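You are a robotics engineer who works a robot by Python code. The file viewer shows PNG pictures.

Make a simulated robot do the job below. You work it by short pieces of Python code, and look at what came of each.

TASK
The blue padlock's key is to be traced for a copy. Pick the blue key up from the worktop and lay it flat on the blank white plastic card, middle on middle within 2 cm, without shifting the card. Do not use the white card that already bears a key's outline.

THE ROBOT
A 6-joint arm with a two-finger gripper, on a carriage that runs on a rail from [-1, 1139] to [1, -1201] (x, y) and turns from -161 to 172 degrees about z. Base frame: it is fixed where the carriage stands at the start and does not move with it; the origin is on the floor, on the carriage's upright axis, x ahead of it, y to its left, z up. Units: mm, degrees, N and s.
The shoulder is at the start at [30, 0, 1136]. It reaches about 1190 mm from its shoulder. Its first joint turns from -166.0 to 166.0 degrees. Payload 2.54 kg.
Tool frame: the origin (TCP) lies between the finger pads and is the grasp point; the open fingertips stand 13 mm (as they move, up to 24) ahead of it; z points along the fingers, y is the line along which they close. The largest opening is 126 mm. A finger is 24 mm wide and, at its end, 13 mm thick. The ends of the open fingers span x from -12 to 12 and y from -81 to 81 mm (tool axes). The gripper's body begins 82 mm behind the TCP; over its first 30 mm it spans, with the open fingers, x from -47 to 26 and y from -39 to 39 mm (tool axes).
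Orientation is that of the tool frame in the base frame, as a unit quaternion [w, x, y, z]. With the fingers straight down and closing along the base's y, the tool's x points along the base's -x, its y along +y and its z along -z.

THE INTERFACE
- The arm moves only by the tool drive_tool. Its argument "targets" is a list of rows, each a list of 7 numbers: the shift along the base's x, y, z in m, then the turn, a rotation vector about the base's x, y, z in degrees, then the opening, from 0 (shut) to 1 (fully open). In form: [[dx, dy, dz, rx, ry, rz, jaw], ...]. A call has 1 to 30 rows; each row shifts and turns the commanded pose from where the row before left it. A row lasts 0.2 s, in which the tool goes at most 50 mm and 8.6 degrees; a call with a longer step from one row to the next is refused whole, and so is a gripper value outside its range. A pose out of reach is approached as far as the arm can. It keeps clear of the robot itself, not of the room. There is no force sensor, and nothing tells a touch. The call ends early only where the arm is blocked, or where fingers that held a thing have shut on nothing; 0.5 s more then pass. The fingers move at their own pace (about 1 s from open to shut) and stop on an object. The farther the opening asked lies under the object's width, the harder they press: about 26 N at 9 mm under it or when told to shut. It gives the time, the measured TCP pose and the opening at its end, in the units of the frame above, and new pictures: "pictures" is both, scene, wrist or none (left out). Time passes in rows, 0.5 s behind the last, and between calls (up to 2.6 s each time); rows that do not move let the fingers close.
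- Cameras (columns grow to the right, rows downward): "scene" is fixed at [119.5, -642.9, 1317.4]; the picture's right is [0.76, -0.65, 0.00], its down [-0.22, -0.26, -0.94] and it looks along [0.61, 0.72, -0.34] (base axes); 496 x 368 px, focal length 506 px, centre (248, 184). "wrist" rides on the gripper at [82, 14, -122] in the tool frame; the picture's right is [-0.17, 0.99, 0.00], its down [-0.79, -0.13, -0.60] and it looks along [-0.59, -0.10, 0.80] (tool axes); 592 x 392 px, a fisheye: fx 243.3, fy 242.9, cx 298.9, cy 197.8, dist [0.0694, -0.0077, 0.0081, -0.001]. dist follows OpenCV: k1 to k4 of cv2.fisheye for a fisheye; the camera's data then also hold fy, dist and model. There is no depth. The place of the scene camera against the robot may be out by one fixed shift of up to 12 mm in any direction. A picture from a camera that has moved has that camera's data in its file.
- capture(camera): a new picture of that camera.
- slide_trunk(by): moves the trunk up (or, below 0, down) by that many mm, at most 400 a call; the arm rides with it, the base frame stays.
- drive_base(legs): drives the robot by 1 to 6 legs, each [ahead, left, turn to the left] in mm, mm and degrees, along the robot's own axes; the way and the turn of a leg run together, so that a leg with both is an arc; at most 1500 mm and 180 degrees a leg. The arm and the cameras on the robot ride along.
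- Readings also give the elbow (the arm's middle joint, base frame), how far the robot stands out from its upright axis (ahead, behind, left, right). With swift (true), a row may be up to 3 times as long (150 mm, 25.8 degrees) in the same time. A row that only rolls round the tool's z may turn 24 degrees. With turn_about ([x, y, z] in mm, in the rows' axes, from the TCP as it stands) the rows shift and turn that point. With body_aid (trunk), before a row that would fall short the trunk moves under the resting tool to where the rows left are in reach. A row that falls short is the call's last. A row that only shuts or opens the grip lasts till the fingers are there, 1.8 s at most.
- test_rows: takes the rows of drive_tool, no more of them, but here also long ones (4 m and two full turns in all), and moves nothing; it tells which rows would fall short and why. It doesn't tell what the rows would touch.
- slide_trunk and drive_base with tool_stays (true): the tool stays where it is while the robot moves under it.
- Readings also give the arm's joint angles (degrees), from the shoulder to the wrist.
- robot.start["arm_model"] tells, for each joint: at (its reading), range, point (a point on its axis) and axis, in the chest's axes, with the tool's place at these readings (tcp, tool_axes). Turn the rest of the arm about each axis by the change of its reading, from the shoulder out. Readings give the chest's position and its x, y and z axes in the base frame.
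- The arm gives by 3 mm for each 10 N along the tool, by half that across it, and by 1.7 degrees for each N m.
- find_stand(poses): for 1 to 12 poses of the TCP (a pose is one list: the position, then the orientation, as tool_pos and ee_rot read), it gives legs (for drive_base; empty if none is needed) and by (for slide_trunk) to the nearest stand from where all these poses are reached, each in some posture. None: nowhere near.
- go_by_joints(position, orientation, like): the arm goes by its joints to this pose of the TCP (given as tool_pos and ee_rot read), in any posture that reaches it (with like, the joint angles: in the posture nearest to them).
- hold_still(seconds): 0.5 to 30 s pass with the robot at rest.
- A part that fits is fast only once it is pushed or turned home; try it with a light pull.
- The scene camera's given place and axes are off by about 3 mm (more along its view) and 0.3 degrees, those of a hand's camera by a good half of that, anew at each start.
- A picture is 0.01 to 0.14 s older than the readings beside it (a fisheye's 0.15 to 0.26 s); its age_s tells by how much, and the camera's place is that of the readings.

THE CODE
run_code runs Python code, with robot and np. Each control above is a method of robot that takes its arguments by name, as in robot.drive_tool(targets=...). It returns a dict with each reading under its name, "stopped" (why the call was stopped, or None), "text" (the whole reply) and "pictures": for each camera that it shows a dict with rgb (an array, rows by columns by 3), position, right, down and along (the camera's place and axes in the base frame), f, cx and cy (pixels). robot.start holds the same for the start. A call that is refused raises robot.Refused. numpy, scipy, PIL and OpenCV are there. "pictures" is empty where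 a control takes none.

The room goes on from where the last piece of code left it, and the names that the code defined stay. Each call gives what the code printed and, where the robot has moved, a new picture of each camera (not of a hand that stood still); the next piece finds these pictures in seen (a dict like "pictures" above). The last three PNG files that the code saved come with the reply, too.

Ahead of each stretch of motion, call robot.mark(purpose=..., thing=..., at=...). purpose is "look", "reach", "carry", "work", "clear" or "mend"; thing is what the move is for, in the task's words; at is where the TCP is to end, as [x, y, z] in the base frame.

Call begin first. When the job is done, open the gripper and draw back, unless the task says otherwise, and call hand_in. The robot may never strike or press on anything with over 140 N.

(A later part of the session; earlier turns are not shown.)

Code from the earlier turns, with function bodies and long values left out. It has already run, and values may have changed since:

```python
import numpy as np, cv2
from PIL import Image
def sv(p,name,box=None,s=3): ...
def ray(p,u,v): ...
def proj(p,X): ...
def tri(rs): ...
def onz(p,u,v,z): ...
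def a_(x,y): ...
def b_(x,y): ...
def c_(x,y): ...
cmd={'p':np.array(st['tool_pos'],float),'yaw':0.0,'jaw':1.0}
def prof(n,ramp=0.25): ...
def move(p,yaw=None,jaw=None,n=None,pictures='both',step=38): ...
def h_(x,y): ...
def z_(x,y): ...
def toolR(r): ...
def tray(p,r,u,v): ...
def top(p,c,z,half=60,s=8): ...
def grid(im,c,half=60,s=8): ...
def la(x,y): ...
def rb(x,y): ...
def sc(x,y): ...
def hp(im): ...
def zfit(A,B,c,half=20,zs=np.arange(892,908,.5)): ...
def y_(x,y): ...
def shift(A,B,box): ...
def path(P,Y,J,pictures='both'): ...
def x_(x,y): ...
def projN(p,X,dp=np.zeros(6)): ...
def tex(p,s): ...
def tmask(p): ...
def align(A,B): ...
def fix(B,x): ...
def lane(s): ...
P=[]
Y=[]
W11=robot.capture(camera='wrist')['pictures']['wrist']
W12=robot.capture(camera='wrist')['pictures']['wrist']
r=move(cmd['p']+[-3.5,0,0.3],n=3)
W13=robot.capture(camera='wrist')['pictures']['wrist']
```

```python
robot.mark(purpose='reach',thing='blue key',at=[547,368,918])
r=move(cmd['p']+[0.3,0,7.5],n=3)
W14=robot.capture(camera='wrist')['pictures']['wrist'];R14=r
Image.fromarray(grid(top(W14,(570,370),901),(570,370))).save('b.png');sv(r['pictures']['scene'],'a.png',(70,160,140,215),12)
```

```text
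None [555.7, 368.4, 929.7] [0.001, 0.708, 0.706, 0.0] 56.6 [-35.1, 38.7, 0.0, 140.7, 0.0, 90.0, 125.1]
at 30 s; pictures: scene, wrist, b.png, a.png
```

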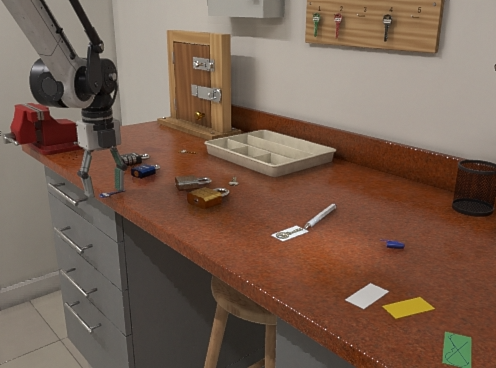

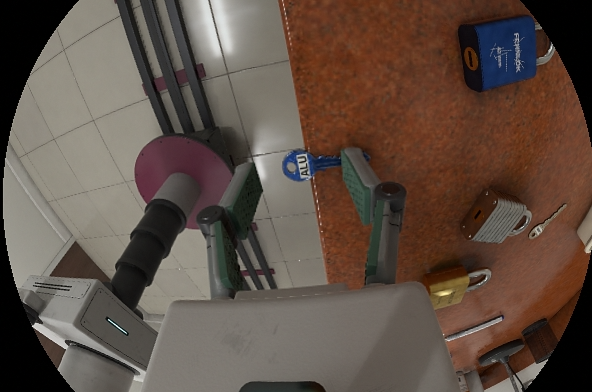

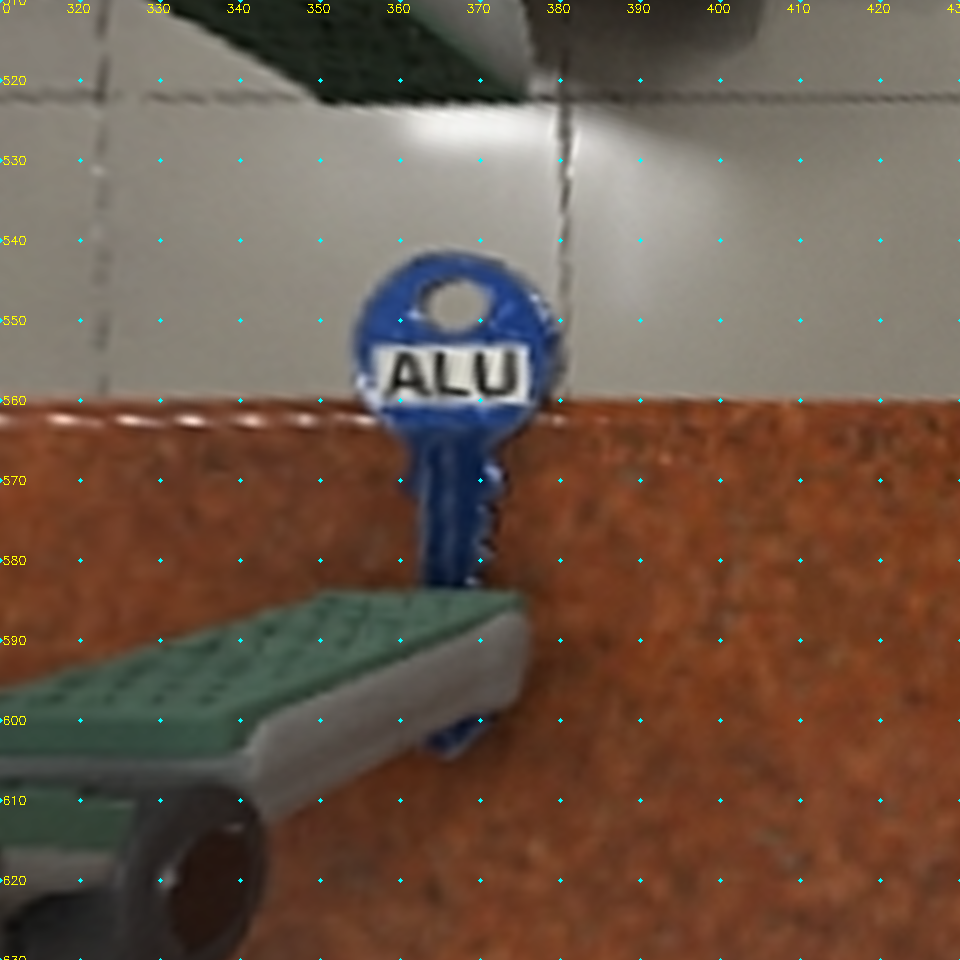

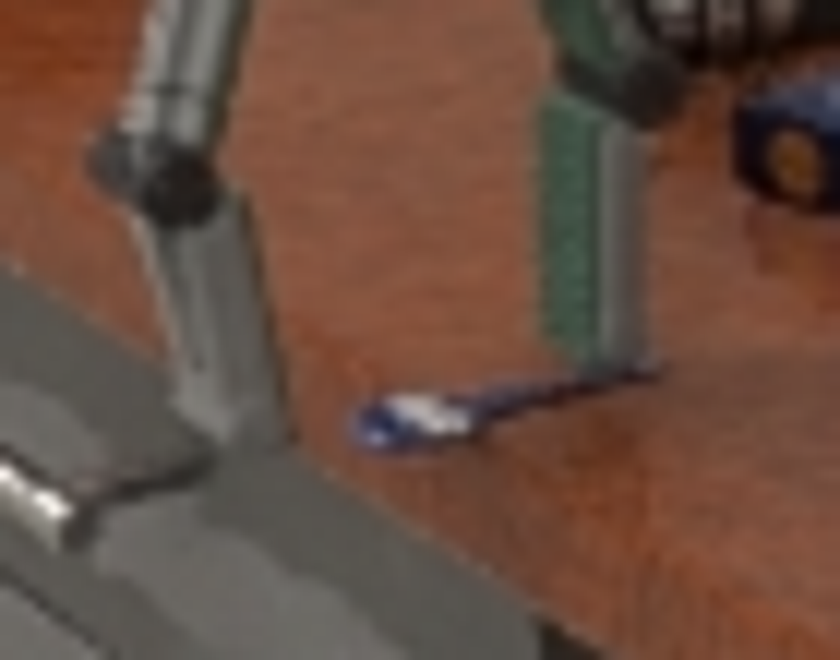

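```python
p0=cmd['p'].copy();tg=np.array([546.0,367.8])
c=np.cumsum(prof(14));zs=np.r_[933,935,np.linspace(936,932,12)]
r=path([[*(p0[:2]+(tg-p0[:2])*ci),z] for ci,z in zip(c,zs)],list(-90+90*c),[0.459]*4+[0.42,0.38,0.34]+[0.30]*7)
W15=robot.capture(camera='wrist')['pictures']['wrist'];R15=r
sv(W15,'a.png',(220,110,390,240),7)
Image.fromarray(grid(top(W15,(570,370),901.5),(570,370))).save('b.png')
```

```text
None [545.1, 368.4, 931.5] [0.001, -0.002, 1.0, 0.002] 36.4 [-35.6, 37.9, 0.0, 141.3, 0.1, 89.8, 35.3]
at 33 s; pictures: scene, wrist, a.png, b.png
```

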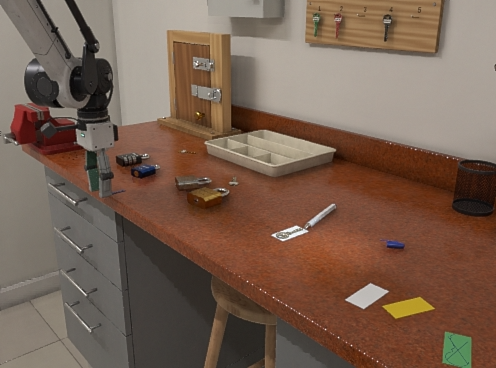

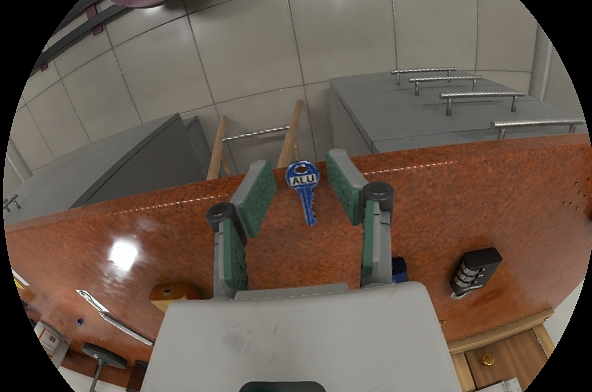

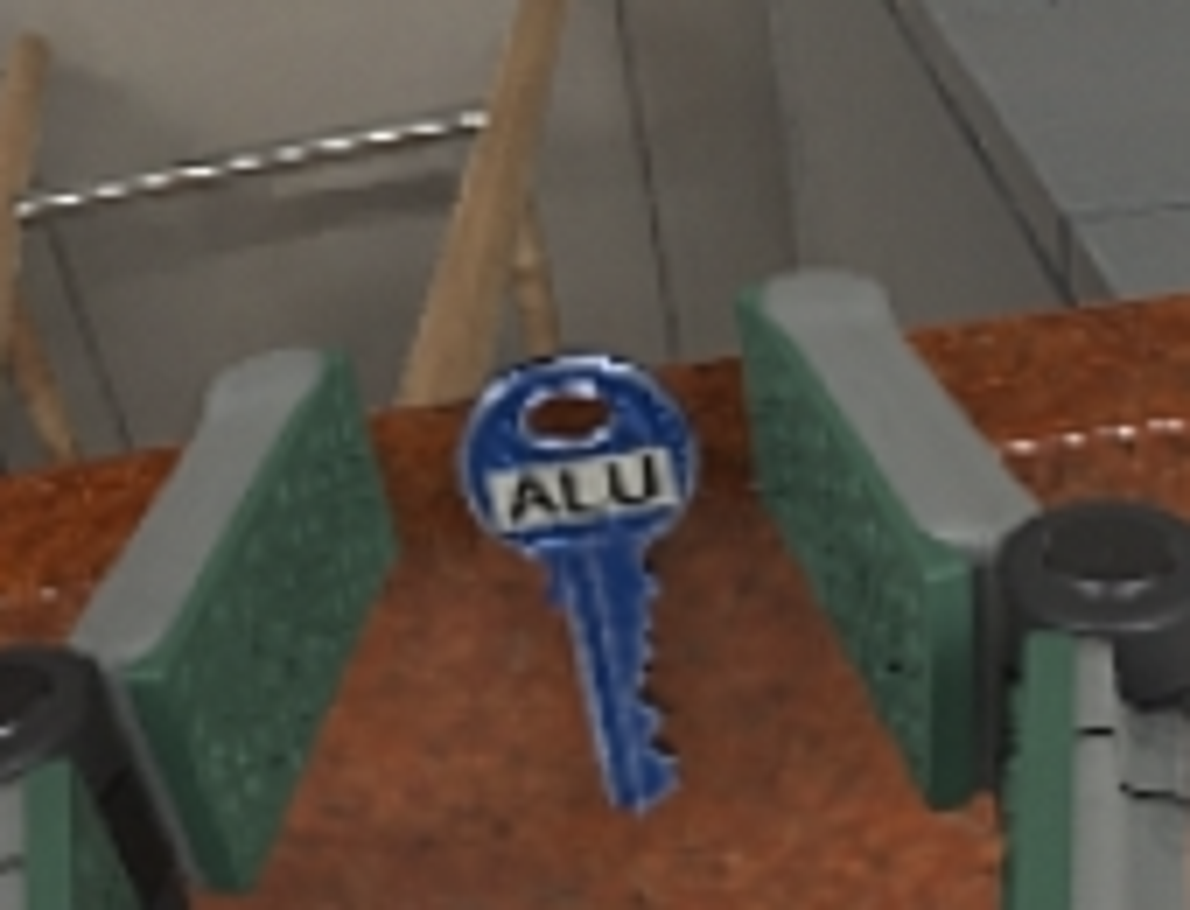

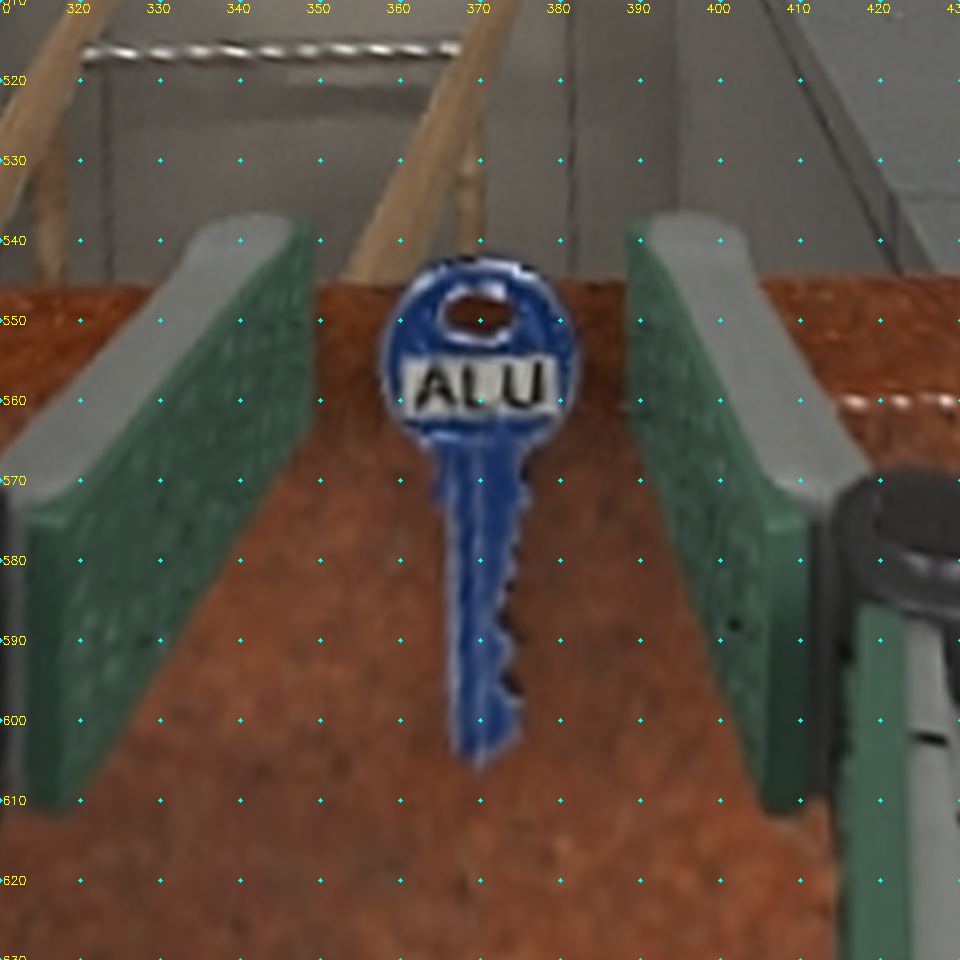

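```python
robot.mark(purpose='reach',thing='blue key',at=[546.5,368.7,919.3])
r=move([547.1,368.2,919.7],n=4,pictures='none')
if r['tool_pos'][2]<921:
    r=path([cmd['p']]*4,[0]*4,[0.26,0.225,0.195,0.165])
W16=robot.capture(camera='wrist')['pictures']['wrist'];R16=r
sv(W16,'a.png',(220,110,390,240),7)
Image.fromarray(grid(top(W16,(570,370),901.5),(570,370))).save('b.png')
```

```text
None [547.0, 369.3, 920.0] [0.001, -0.002, 1.0, 0.002] 36.4 [-35.5, 39.2, 0.0, 142.5, 0.1, 89.8, 35.3]
None [547.0, 369.3, 920.0] [0.001, -0.002, 1.0, 0.002] 23.7 [-35.5, 39.2, 0.0, 142.5, 0.1, 89.8, 35.3]
at 35 s; pictures: scene, wrist, a.png, b.png
```

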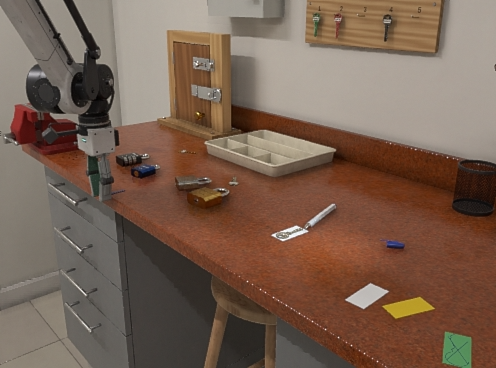

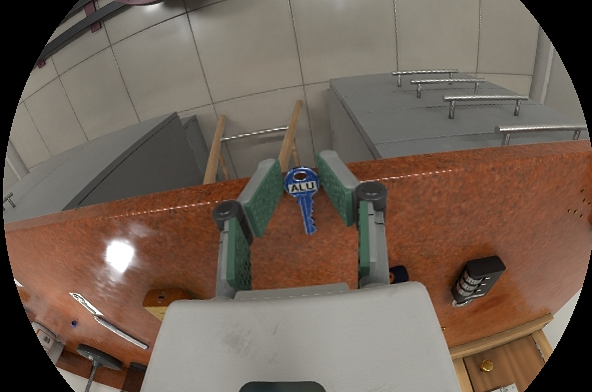

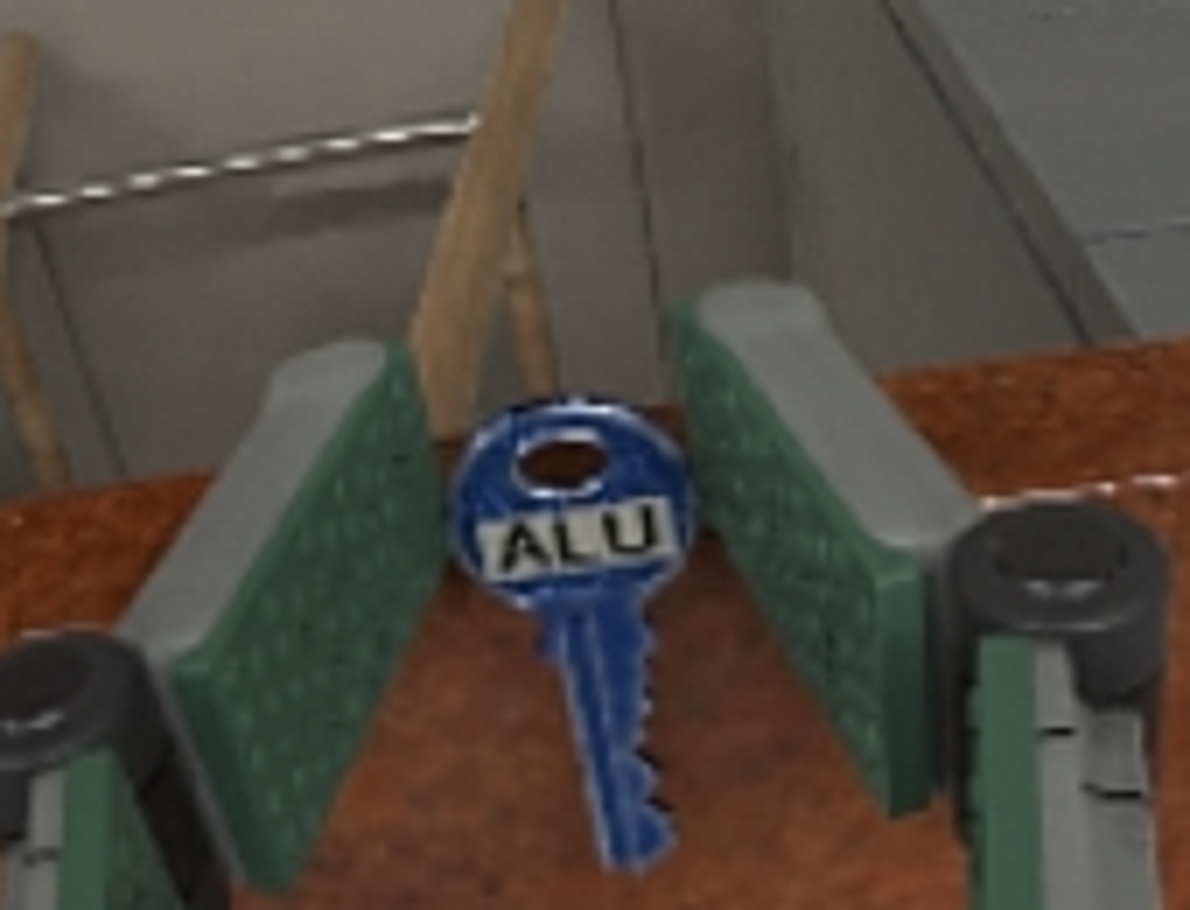

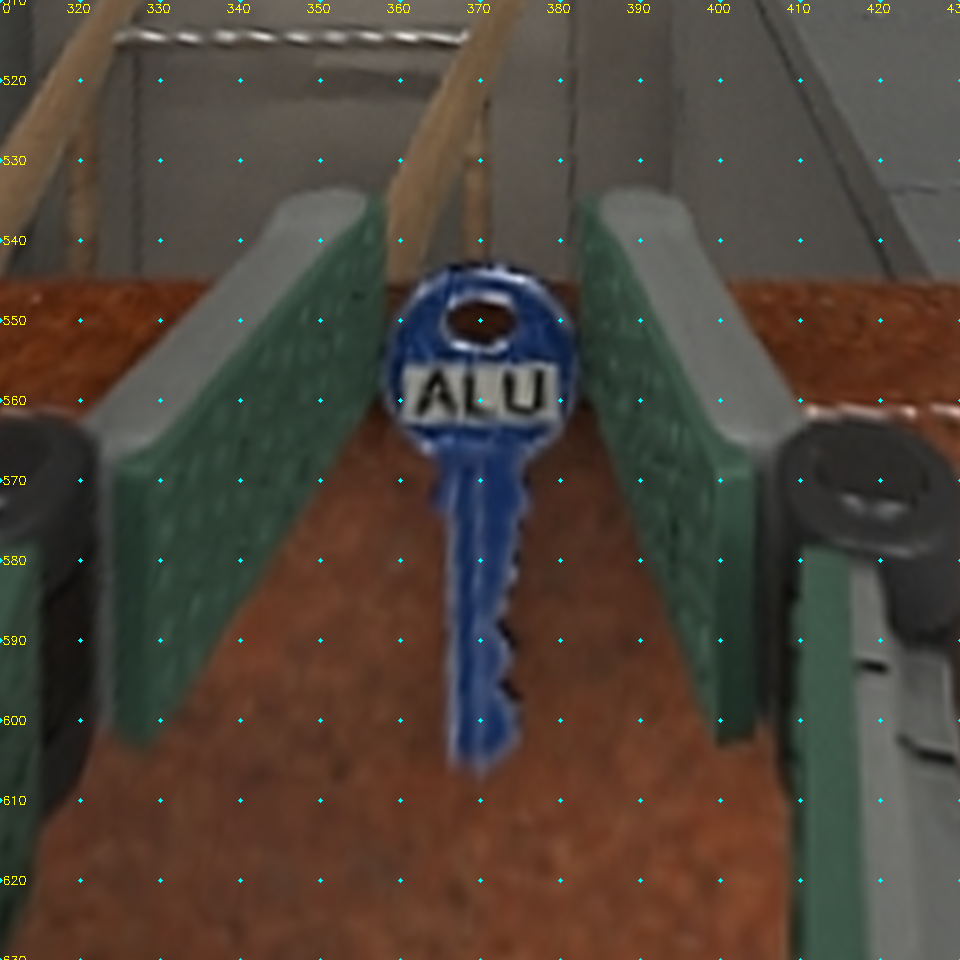

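```python
robot.mark(purpose='carry',thing='blue key',at=[643,-266,925])
P=[[547,368.2,922],[547,368.2,927],[549,368,933],[556,366,939],[569,361,945],[582,353,949],[590,346,951],[592,343,951.5]]
r=path(P,[0]*8,[0.165]*8)
W17=robot.capture(camera='wrist')['pictures']['wrist'];R17=r
sv(W17,'a.png',(220,110,390,240),7)
```

```text
stopped in row 8: the held thing left the tool; the commanded pose is now the measured one [591.4, 344.5, 952.1] [0.0, -0.002, 1.0, 0.003] 19.9 [-31.5, 38.1, 0.0, 136.9, 0.2, 89.8, 31.3]
at 38 s; pictures: scene, wrist, a.png
```

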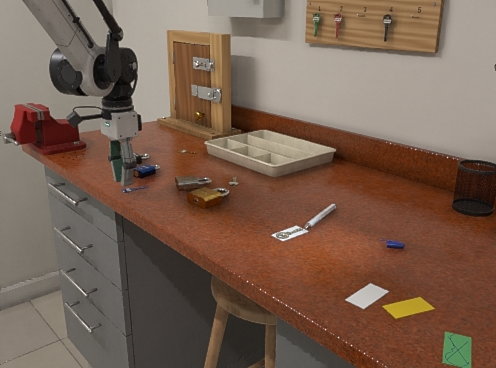

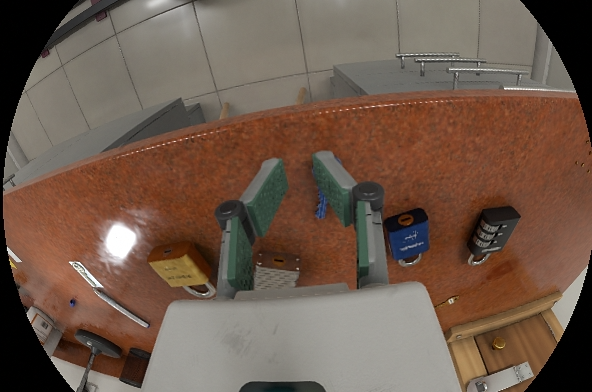

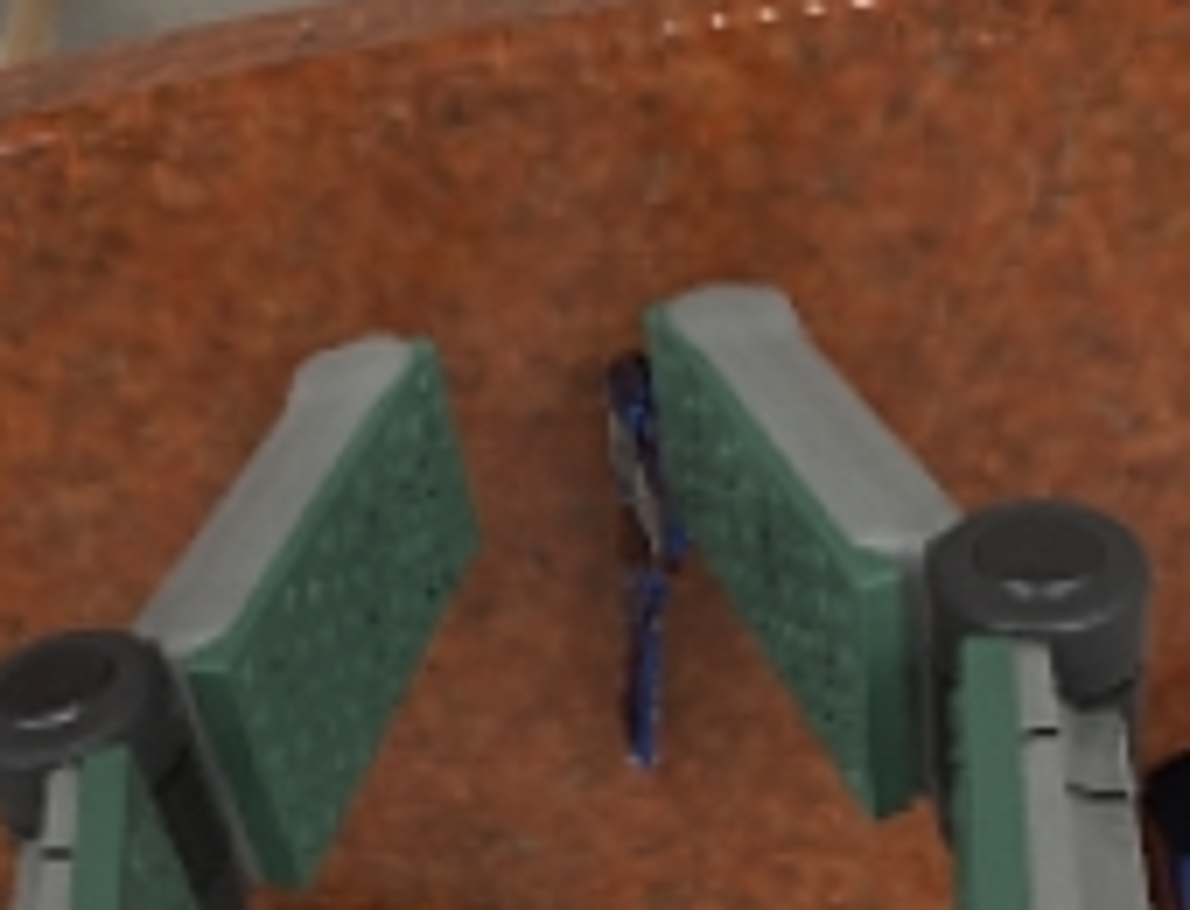

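```python
cmd['p']=np.array(R17['tool_pos'],float)
W18=robot.capture(camera='wrist')['pictures']['wrist'];S18=robot.capture(camera='scene')['pictures']['scene']
def mont(lst,name,box,s,cols=2):
    w=(box[2]-box[0])*s;h=(box[3]-box[1])*s
    im=Image.new('RGB',(w*cols,h*((len(lst)+cols-1)//cols)))
    for i,p in enumerate(lst): im.paste(Image.fromarray(p['rgb']).crop(box).resize((w,h),Image.BICUBIC),(w*(i%cols),h*(i//cols)))
    im.save(name)
mont([R16['pictures']['wrist'],W16,R17['pictures']['wrist'],W18],'a.png',(240,135,370,245),6)
mont([R16['pictures']['scene'],R17['pictures']['scene'],S18],'b.png',(80,140,165,210),8)
Image.fromarray(grid(top(W18,(610,360),901.5),(610,360))).save('c.png')
print(R16['time'],R17['time'],R17['text'],R17['pictures']['wrist']['age_s'],W17['age_s'])
```

```text
35.4 37.4 time: 37.4
tool_pos: [591.4, 344.5, 952.1]
ee_rot: [0.0, -0.002, 1.0, 0.003]
finger_gap: 19.9
joint angles: [-31.5, 38.1, 0.0, 136.9, 0.2, 89.8, 31.3]
elbow: [263.2, 143.0, 1486.5]
joints allow a turn about the tool's z of: [140.0, -200.0]
trunk travel left (down, up): [-356.0, 134.0]
robot x, y, heading: [-0.5, 1.4, -0.0]
stands out: [643.0, 237.0, 1369.0, 1431.0]
chest position: [-0.2, 0.4, 1134.8]
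chest axes: [[1.0, 0.0, 0.0], [0.0, 1.0, 0.0], [0.0, 0.0, 1.0]]
stopped in row 8: the held thing left the tool; the commanded pose is now the measured one 0.202 0.184
at 38 s; pictures: a.png, b.png, c.png
```

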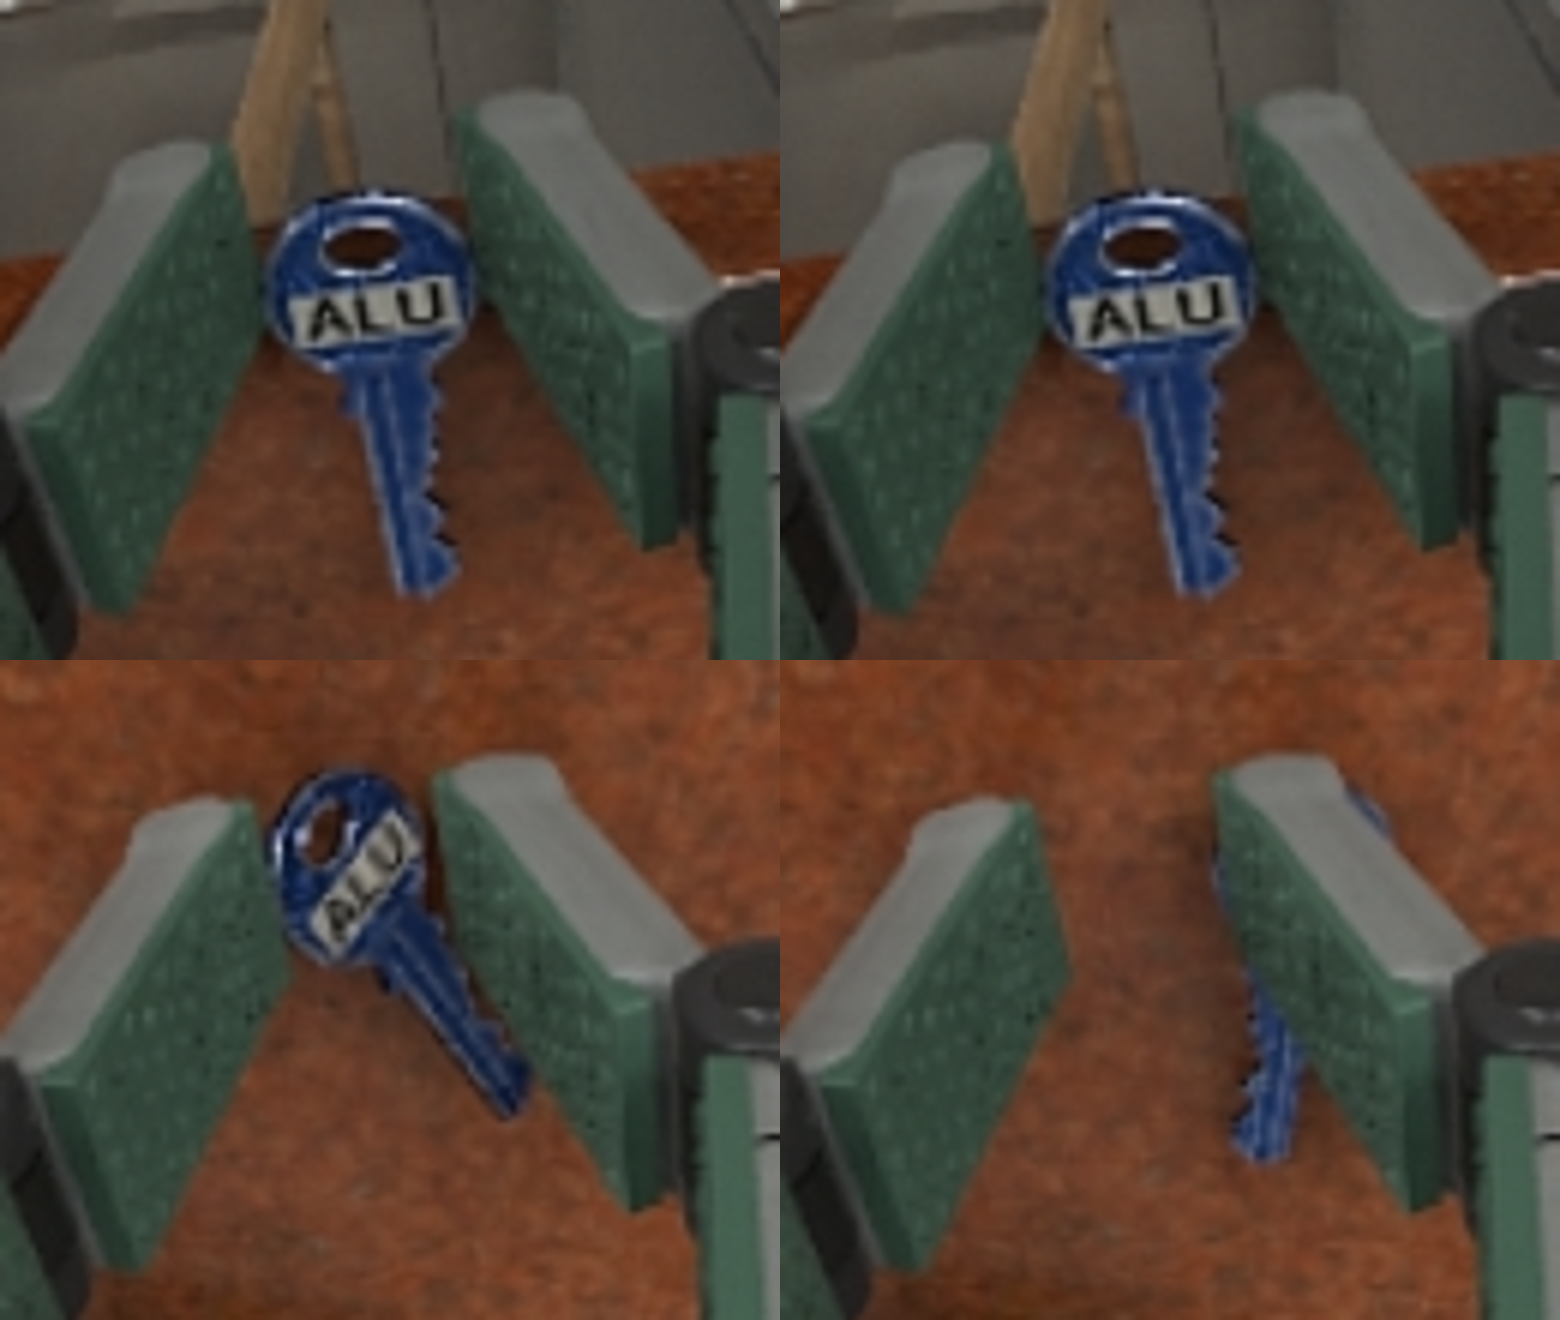

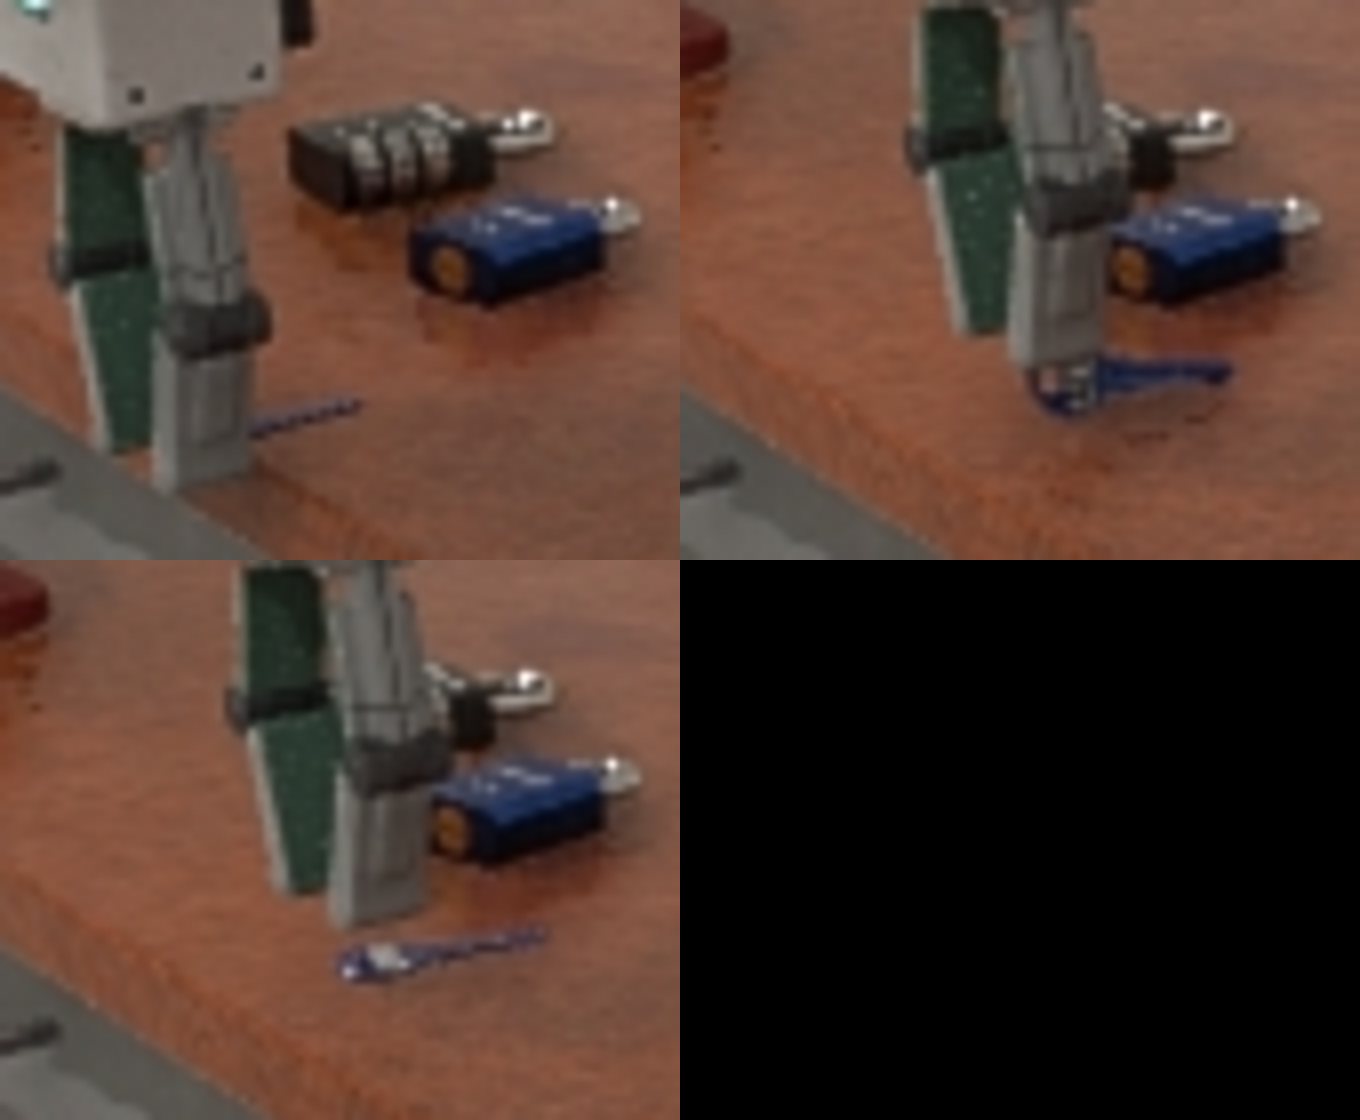

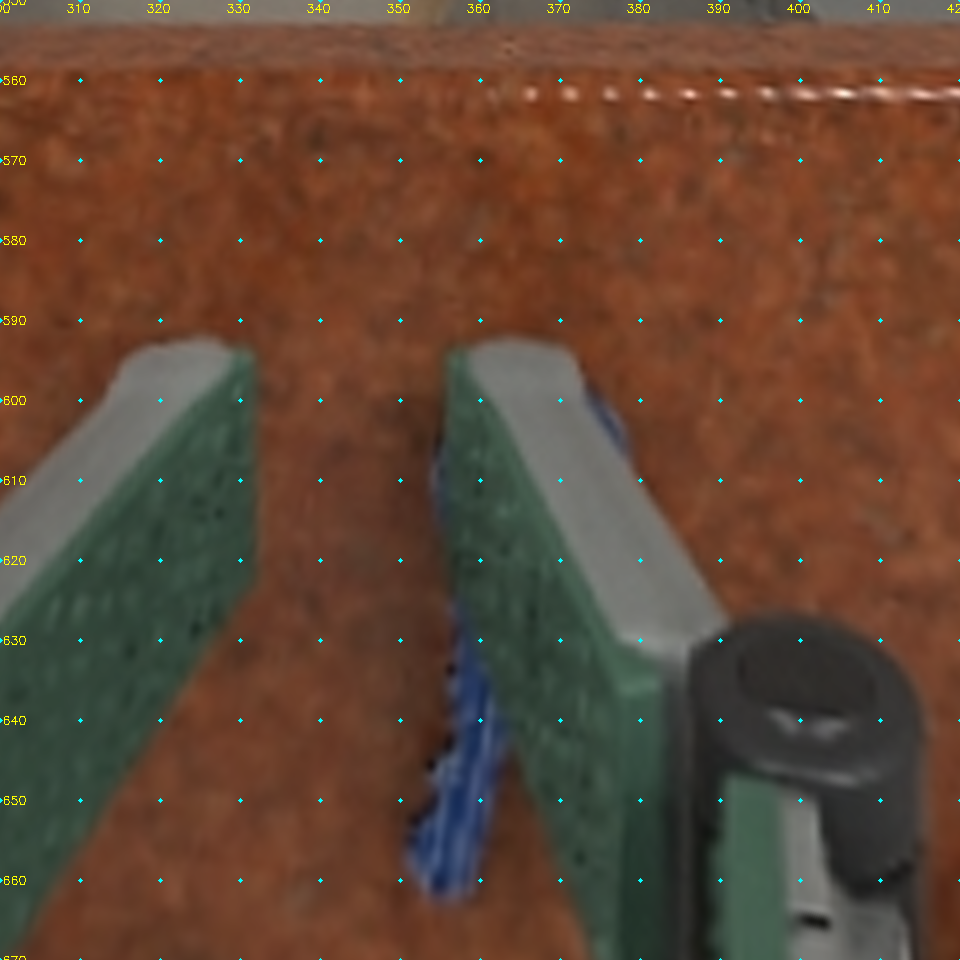

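```python
for i in range(3):
    c=robot.capture(camera='wrist');W18=c['pictures']['wrist']
print(c['text'][:200])
S18=robot.capture(camera='scene')['pictures']['scene']
Image.fromarray(grid(top(W18,(630,360),901.5),(630,360))).save('c.png')
mont([R14['pictures']['scene'],S18],'b.png',(90,170,155,210),12)
```

```text
taken
at 38 s; pictures: c.png, b.png
```

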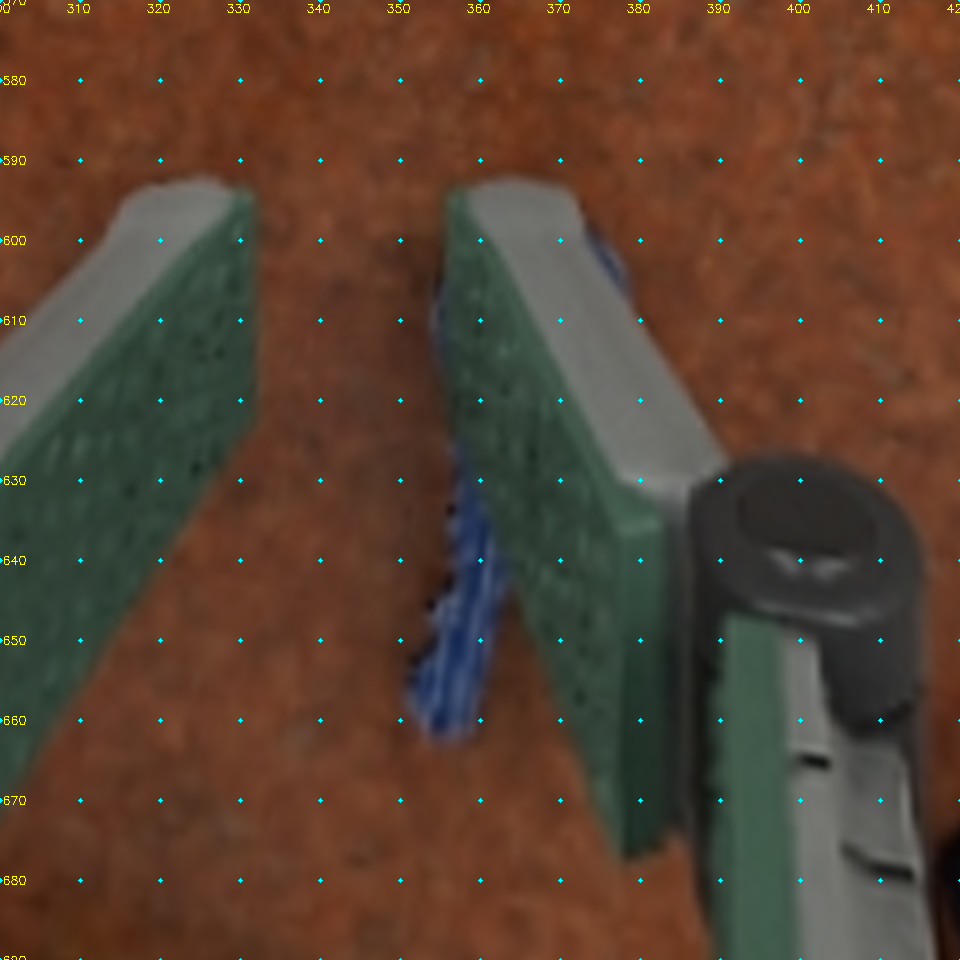

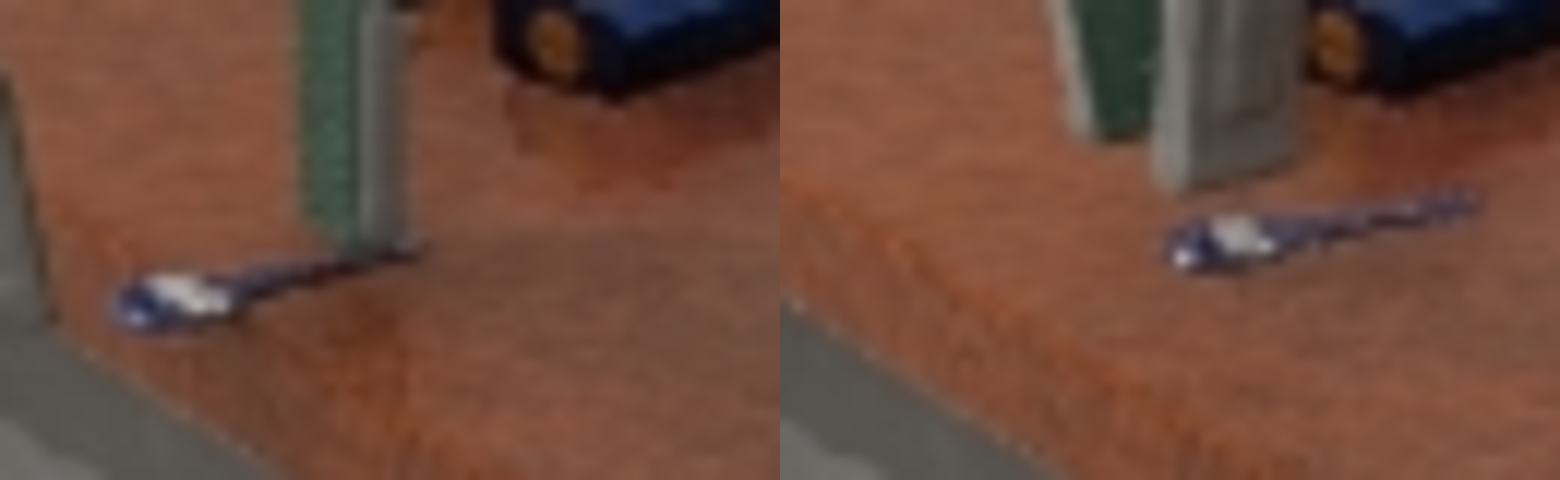

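```python
robot.mark(purpose='mend',thing='blue key',at=[577,342,925])
r=move([628.6,336,930],yaw=-12.5,jaw=0.30,n=6)
W19=robot.capture(camera='wrist')['pictures']['wrist'];R19=r
def fingerline(rr,p,c,z=901.5,side=1,off=7.8):
    im=grid(top(p,c,z),c);R=toolR(rr);y=side*(rr['finger_gap']/2+off)
    pts=[np.array(rr['tool_pos'])+R@np.array([x,y,24]) for x in(-12,12)]
    q=[(int((a[1]-c[1]+60)*8),int((a[0]-c[0]+60)*8)) for a in pts];cv2.line(im,q[0],q[1],(255,0,255),2);return im,pts
im,pts=fingerline(R19,W19,(630,360));Image.fromarray(im).save('a.png');print(pts)
```

```text
None [627.4, 336.4, 927.8] [-0.001, 0.106, 0.994, 0.002] 34.8 [-29.3, 42.6, 0.0, 136.8, 0.2, 89.9, 41.6]
[array([644.41, 358.6 , 903.87]), array([620.95, 363.66, 903.92])]
at 39 s; pictures: scene, wrist, a.png
```

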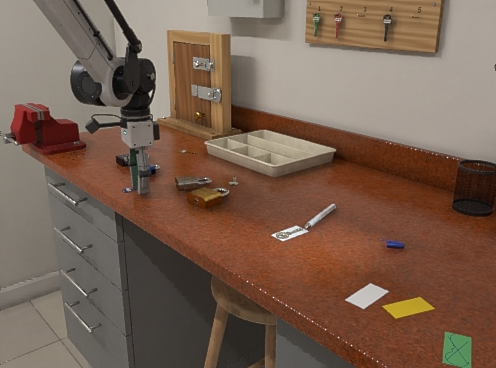

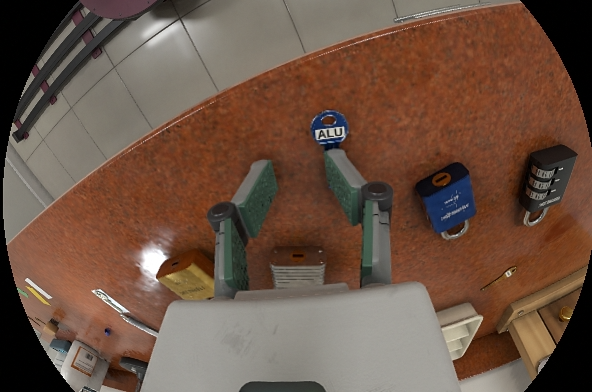

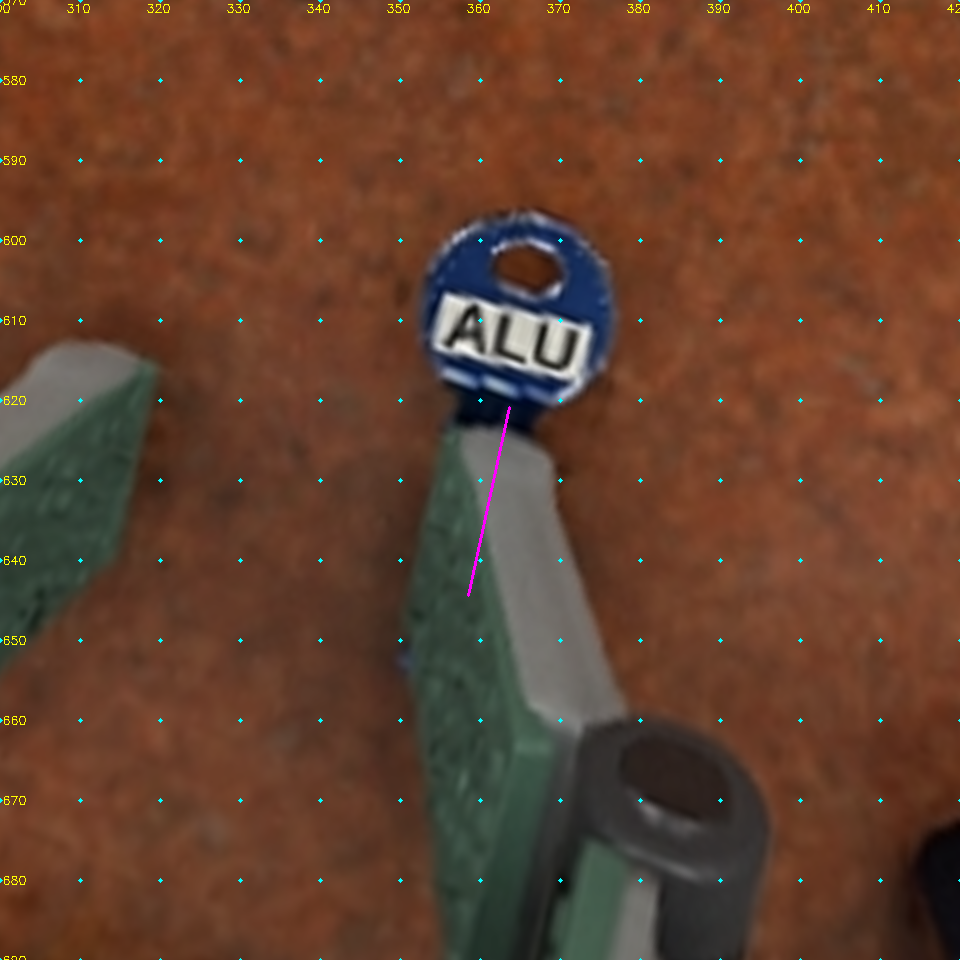

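```python
p0=cmd['p']+[-0.15,-0.7,0]
P=[[p0[0],p0[1],927],[p0[0],p0[1],925.2],[p0[0],p0[1],925]];Y=[-12.5]*3
for ci in np.cumsum(prof(9)):
    P.append([*(p0[:2]+(np.array([581.0,342.5])-p0[:2])*ci),925]);Y.append(-12.5+12.5*ci)
r=path(P,Y,[0.30]*len(P))
W20=robot.capture(camera='wrist')['pictures']['wrist'];R20=r
im,pts=fingerline(R20,W20,(570,360));Image.fromarray(im).save('a.png');print(pts)
```

```text
None [582.5, 343.1, 925.8] [0.001, -0.002, 1.0, 0.005] 34.8 [-31.7, 39.8, 0.0, 140.5, 0.5, 89.7, 31.5]
[array([594.45, 368.59, 902.08]), array([570.45, 368.49, 902.03])]
at 42 s; pictures: scene, wrist, a.png
```

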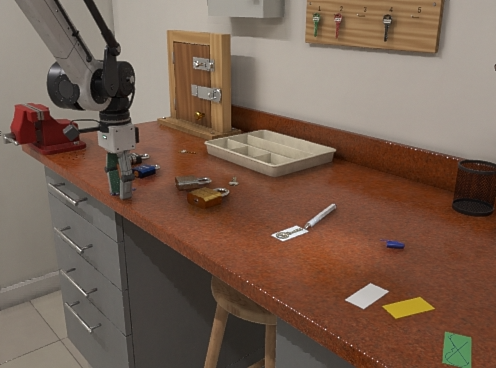

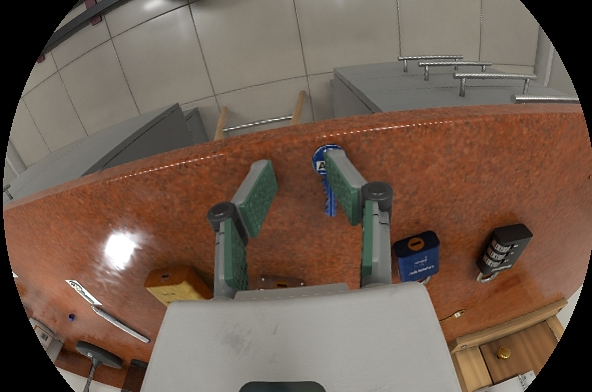

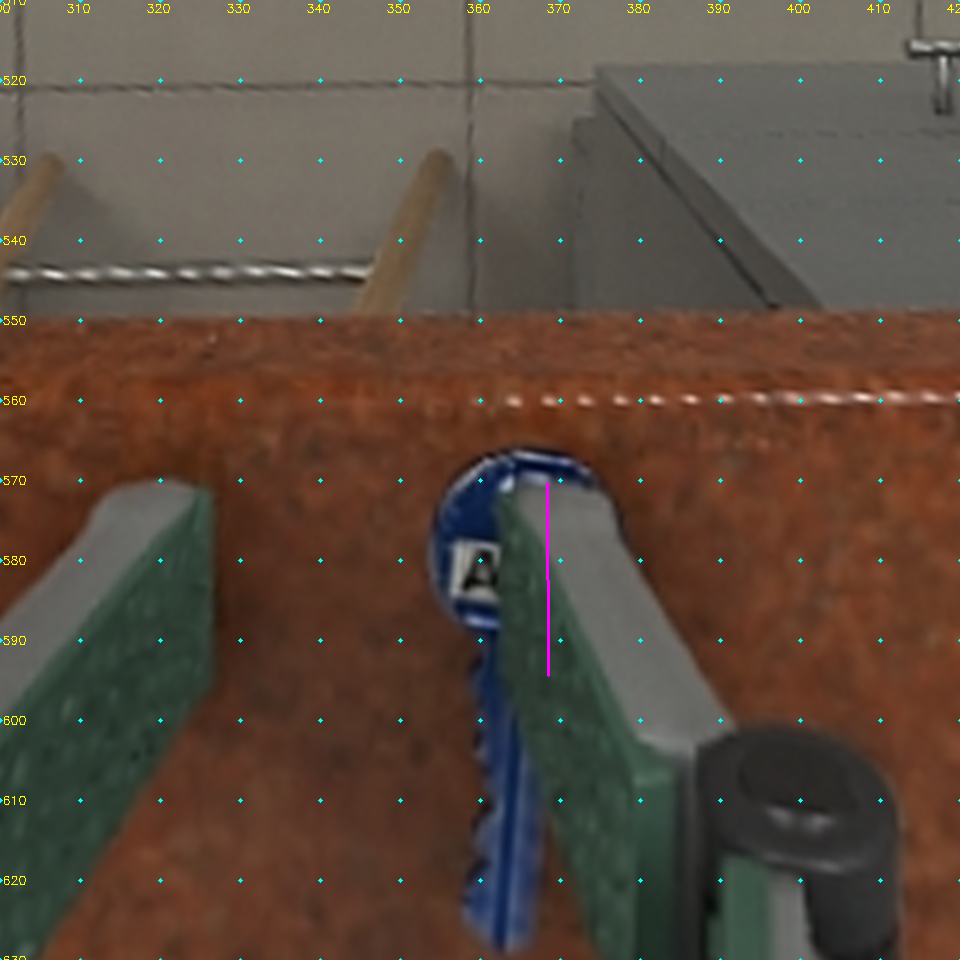

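```python
robot.mark(purpose='mend',thing='blue key',at=[616,338,924])
P=[[581.5,342.5,929],[583,342.4,933],[592,341.5,935],[607,340,936],[623,338.5,936],[637,337.3,935],[644,336.8,932],[645,336.7,928],[645,336.7,925],[645,336.7,924.5]]
for ci in np.cumsum(prof(8)): P.append([645-25.5*ci,336.7+1.6*ci,924.5])
r=path(P,[0]*len(P),[0.30]*len(P))
W21=robot.capture(camera='wrist')['pictures']['wrist'];R21=r
im,pts=fingerline(R21,W21,(580,360));Image.fromarray(im).save('a.png');print(pts)
mont([R14['pictures']['scene'],r['pictures']['scene']],'b.png',(90,170,155,210),12)
```

```text
None [618.7, 338.6, 923.9] [-0.001, -0.003, 1.0, 0.002] 34.8 [-29.8, 42.5, 0.0, 137.9, 0.3, 90.0, 29.5]
[array([630.5 , 363.97, 899.98]), array([606.5 , 363.82, 900.03])]
at 46 s; pictures: scene, wrist, a.png, b.png
```

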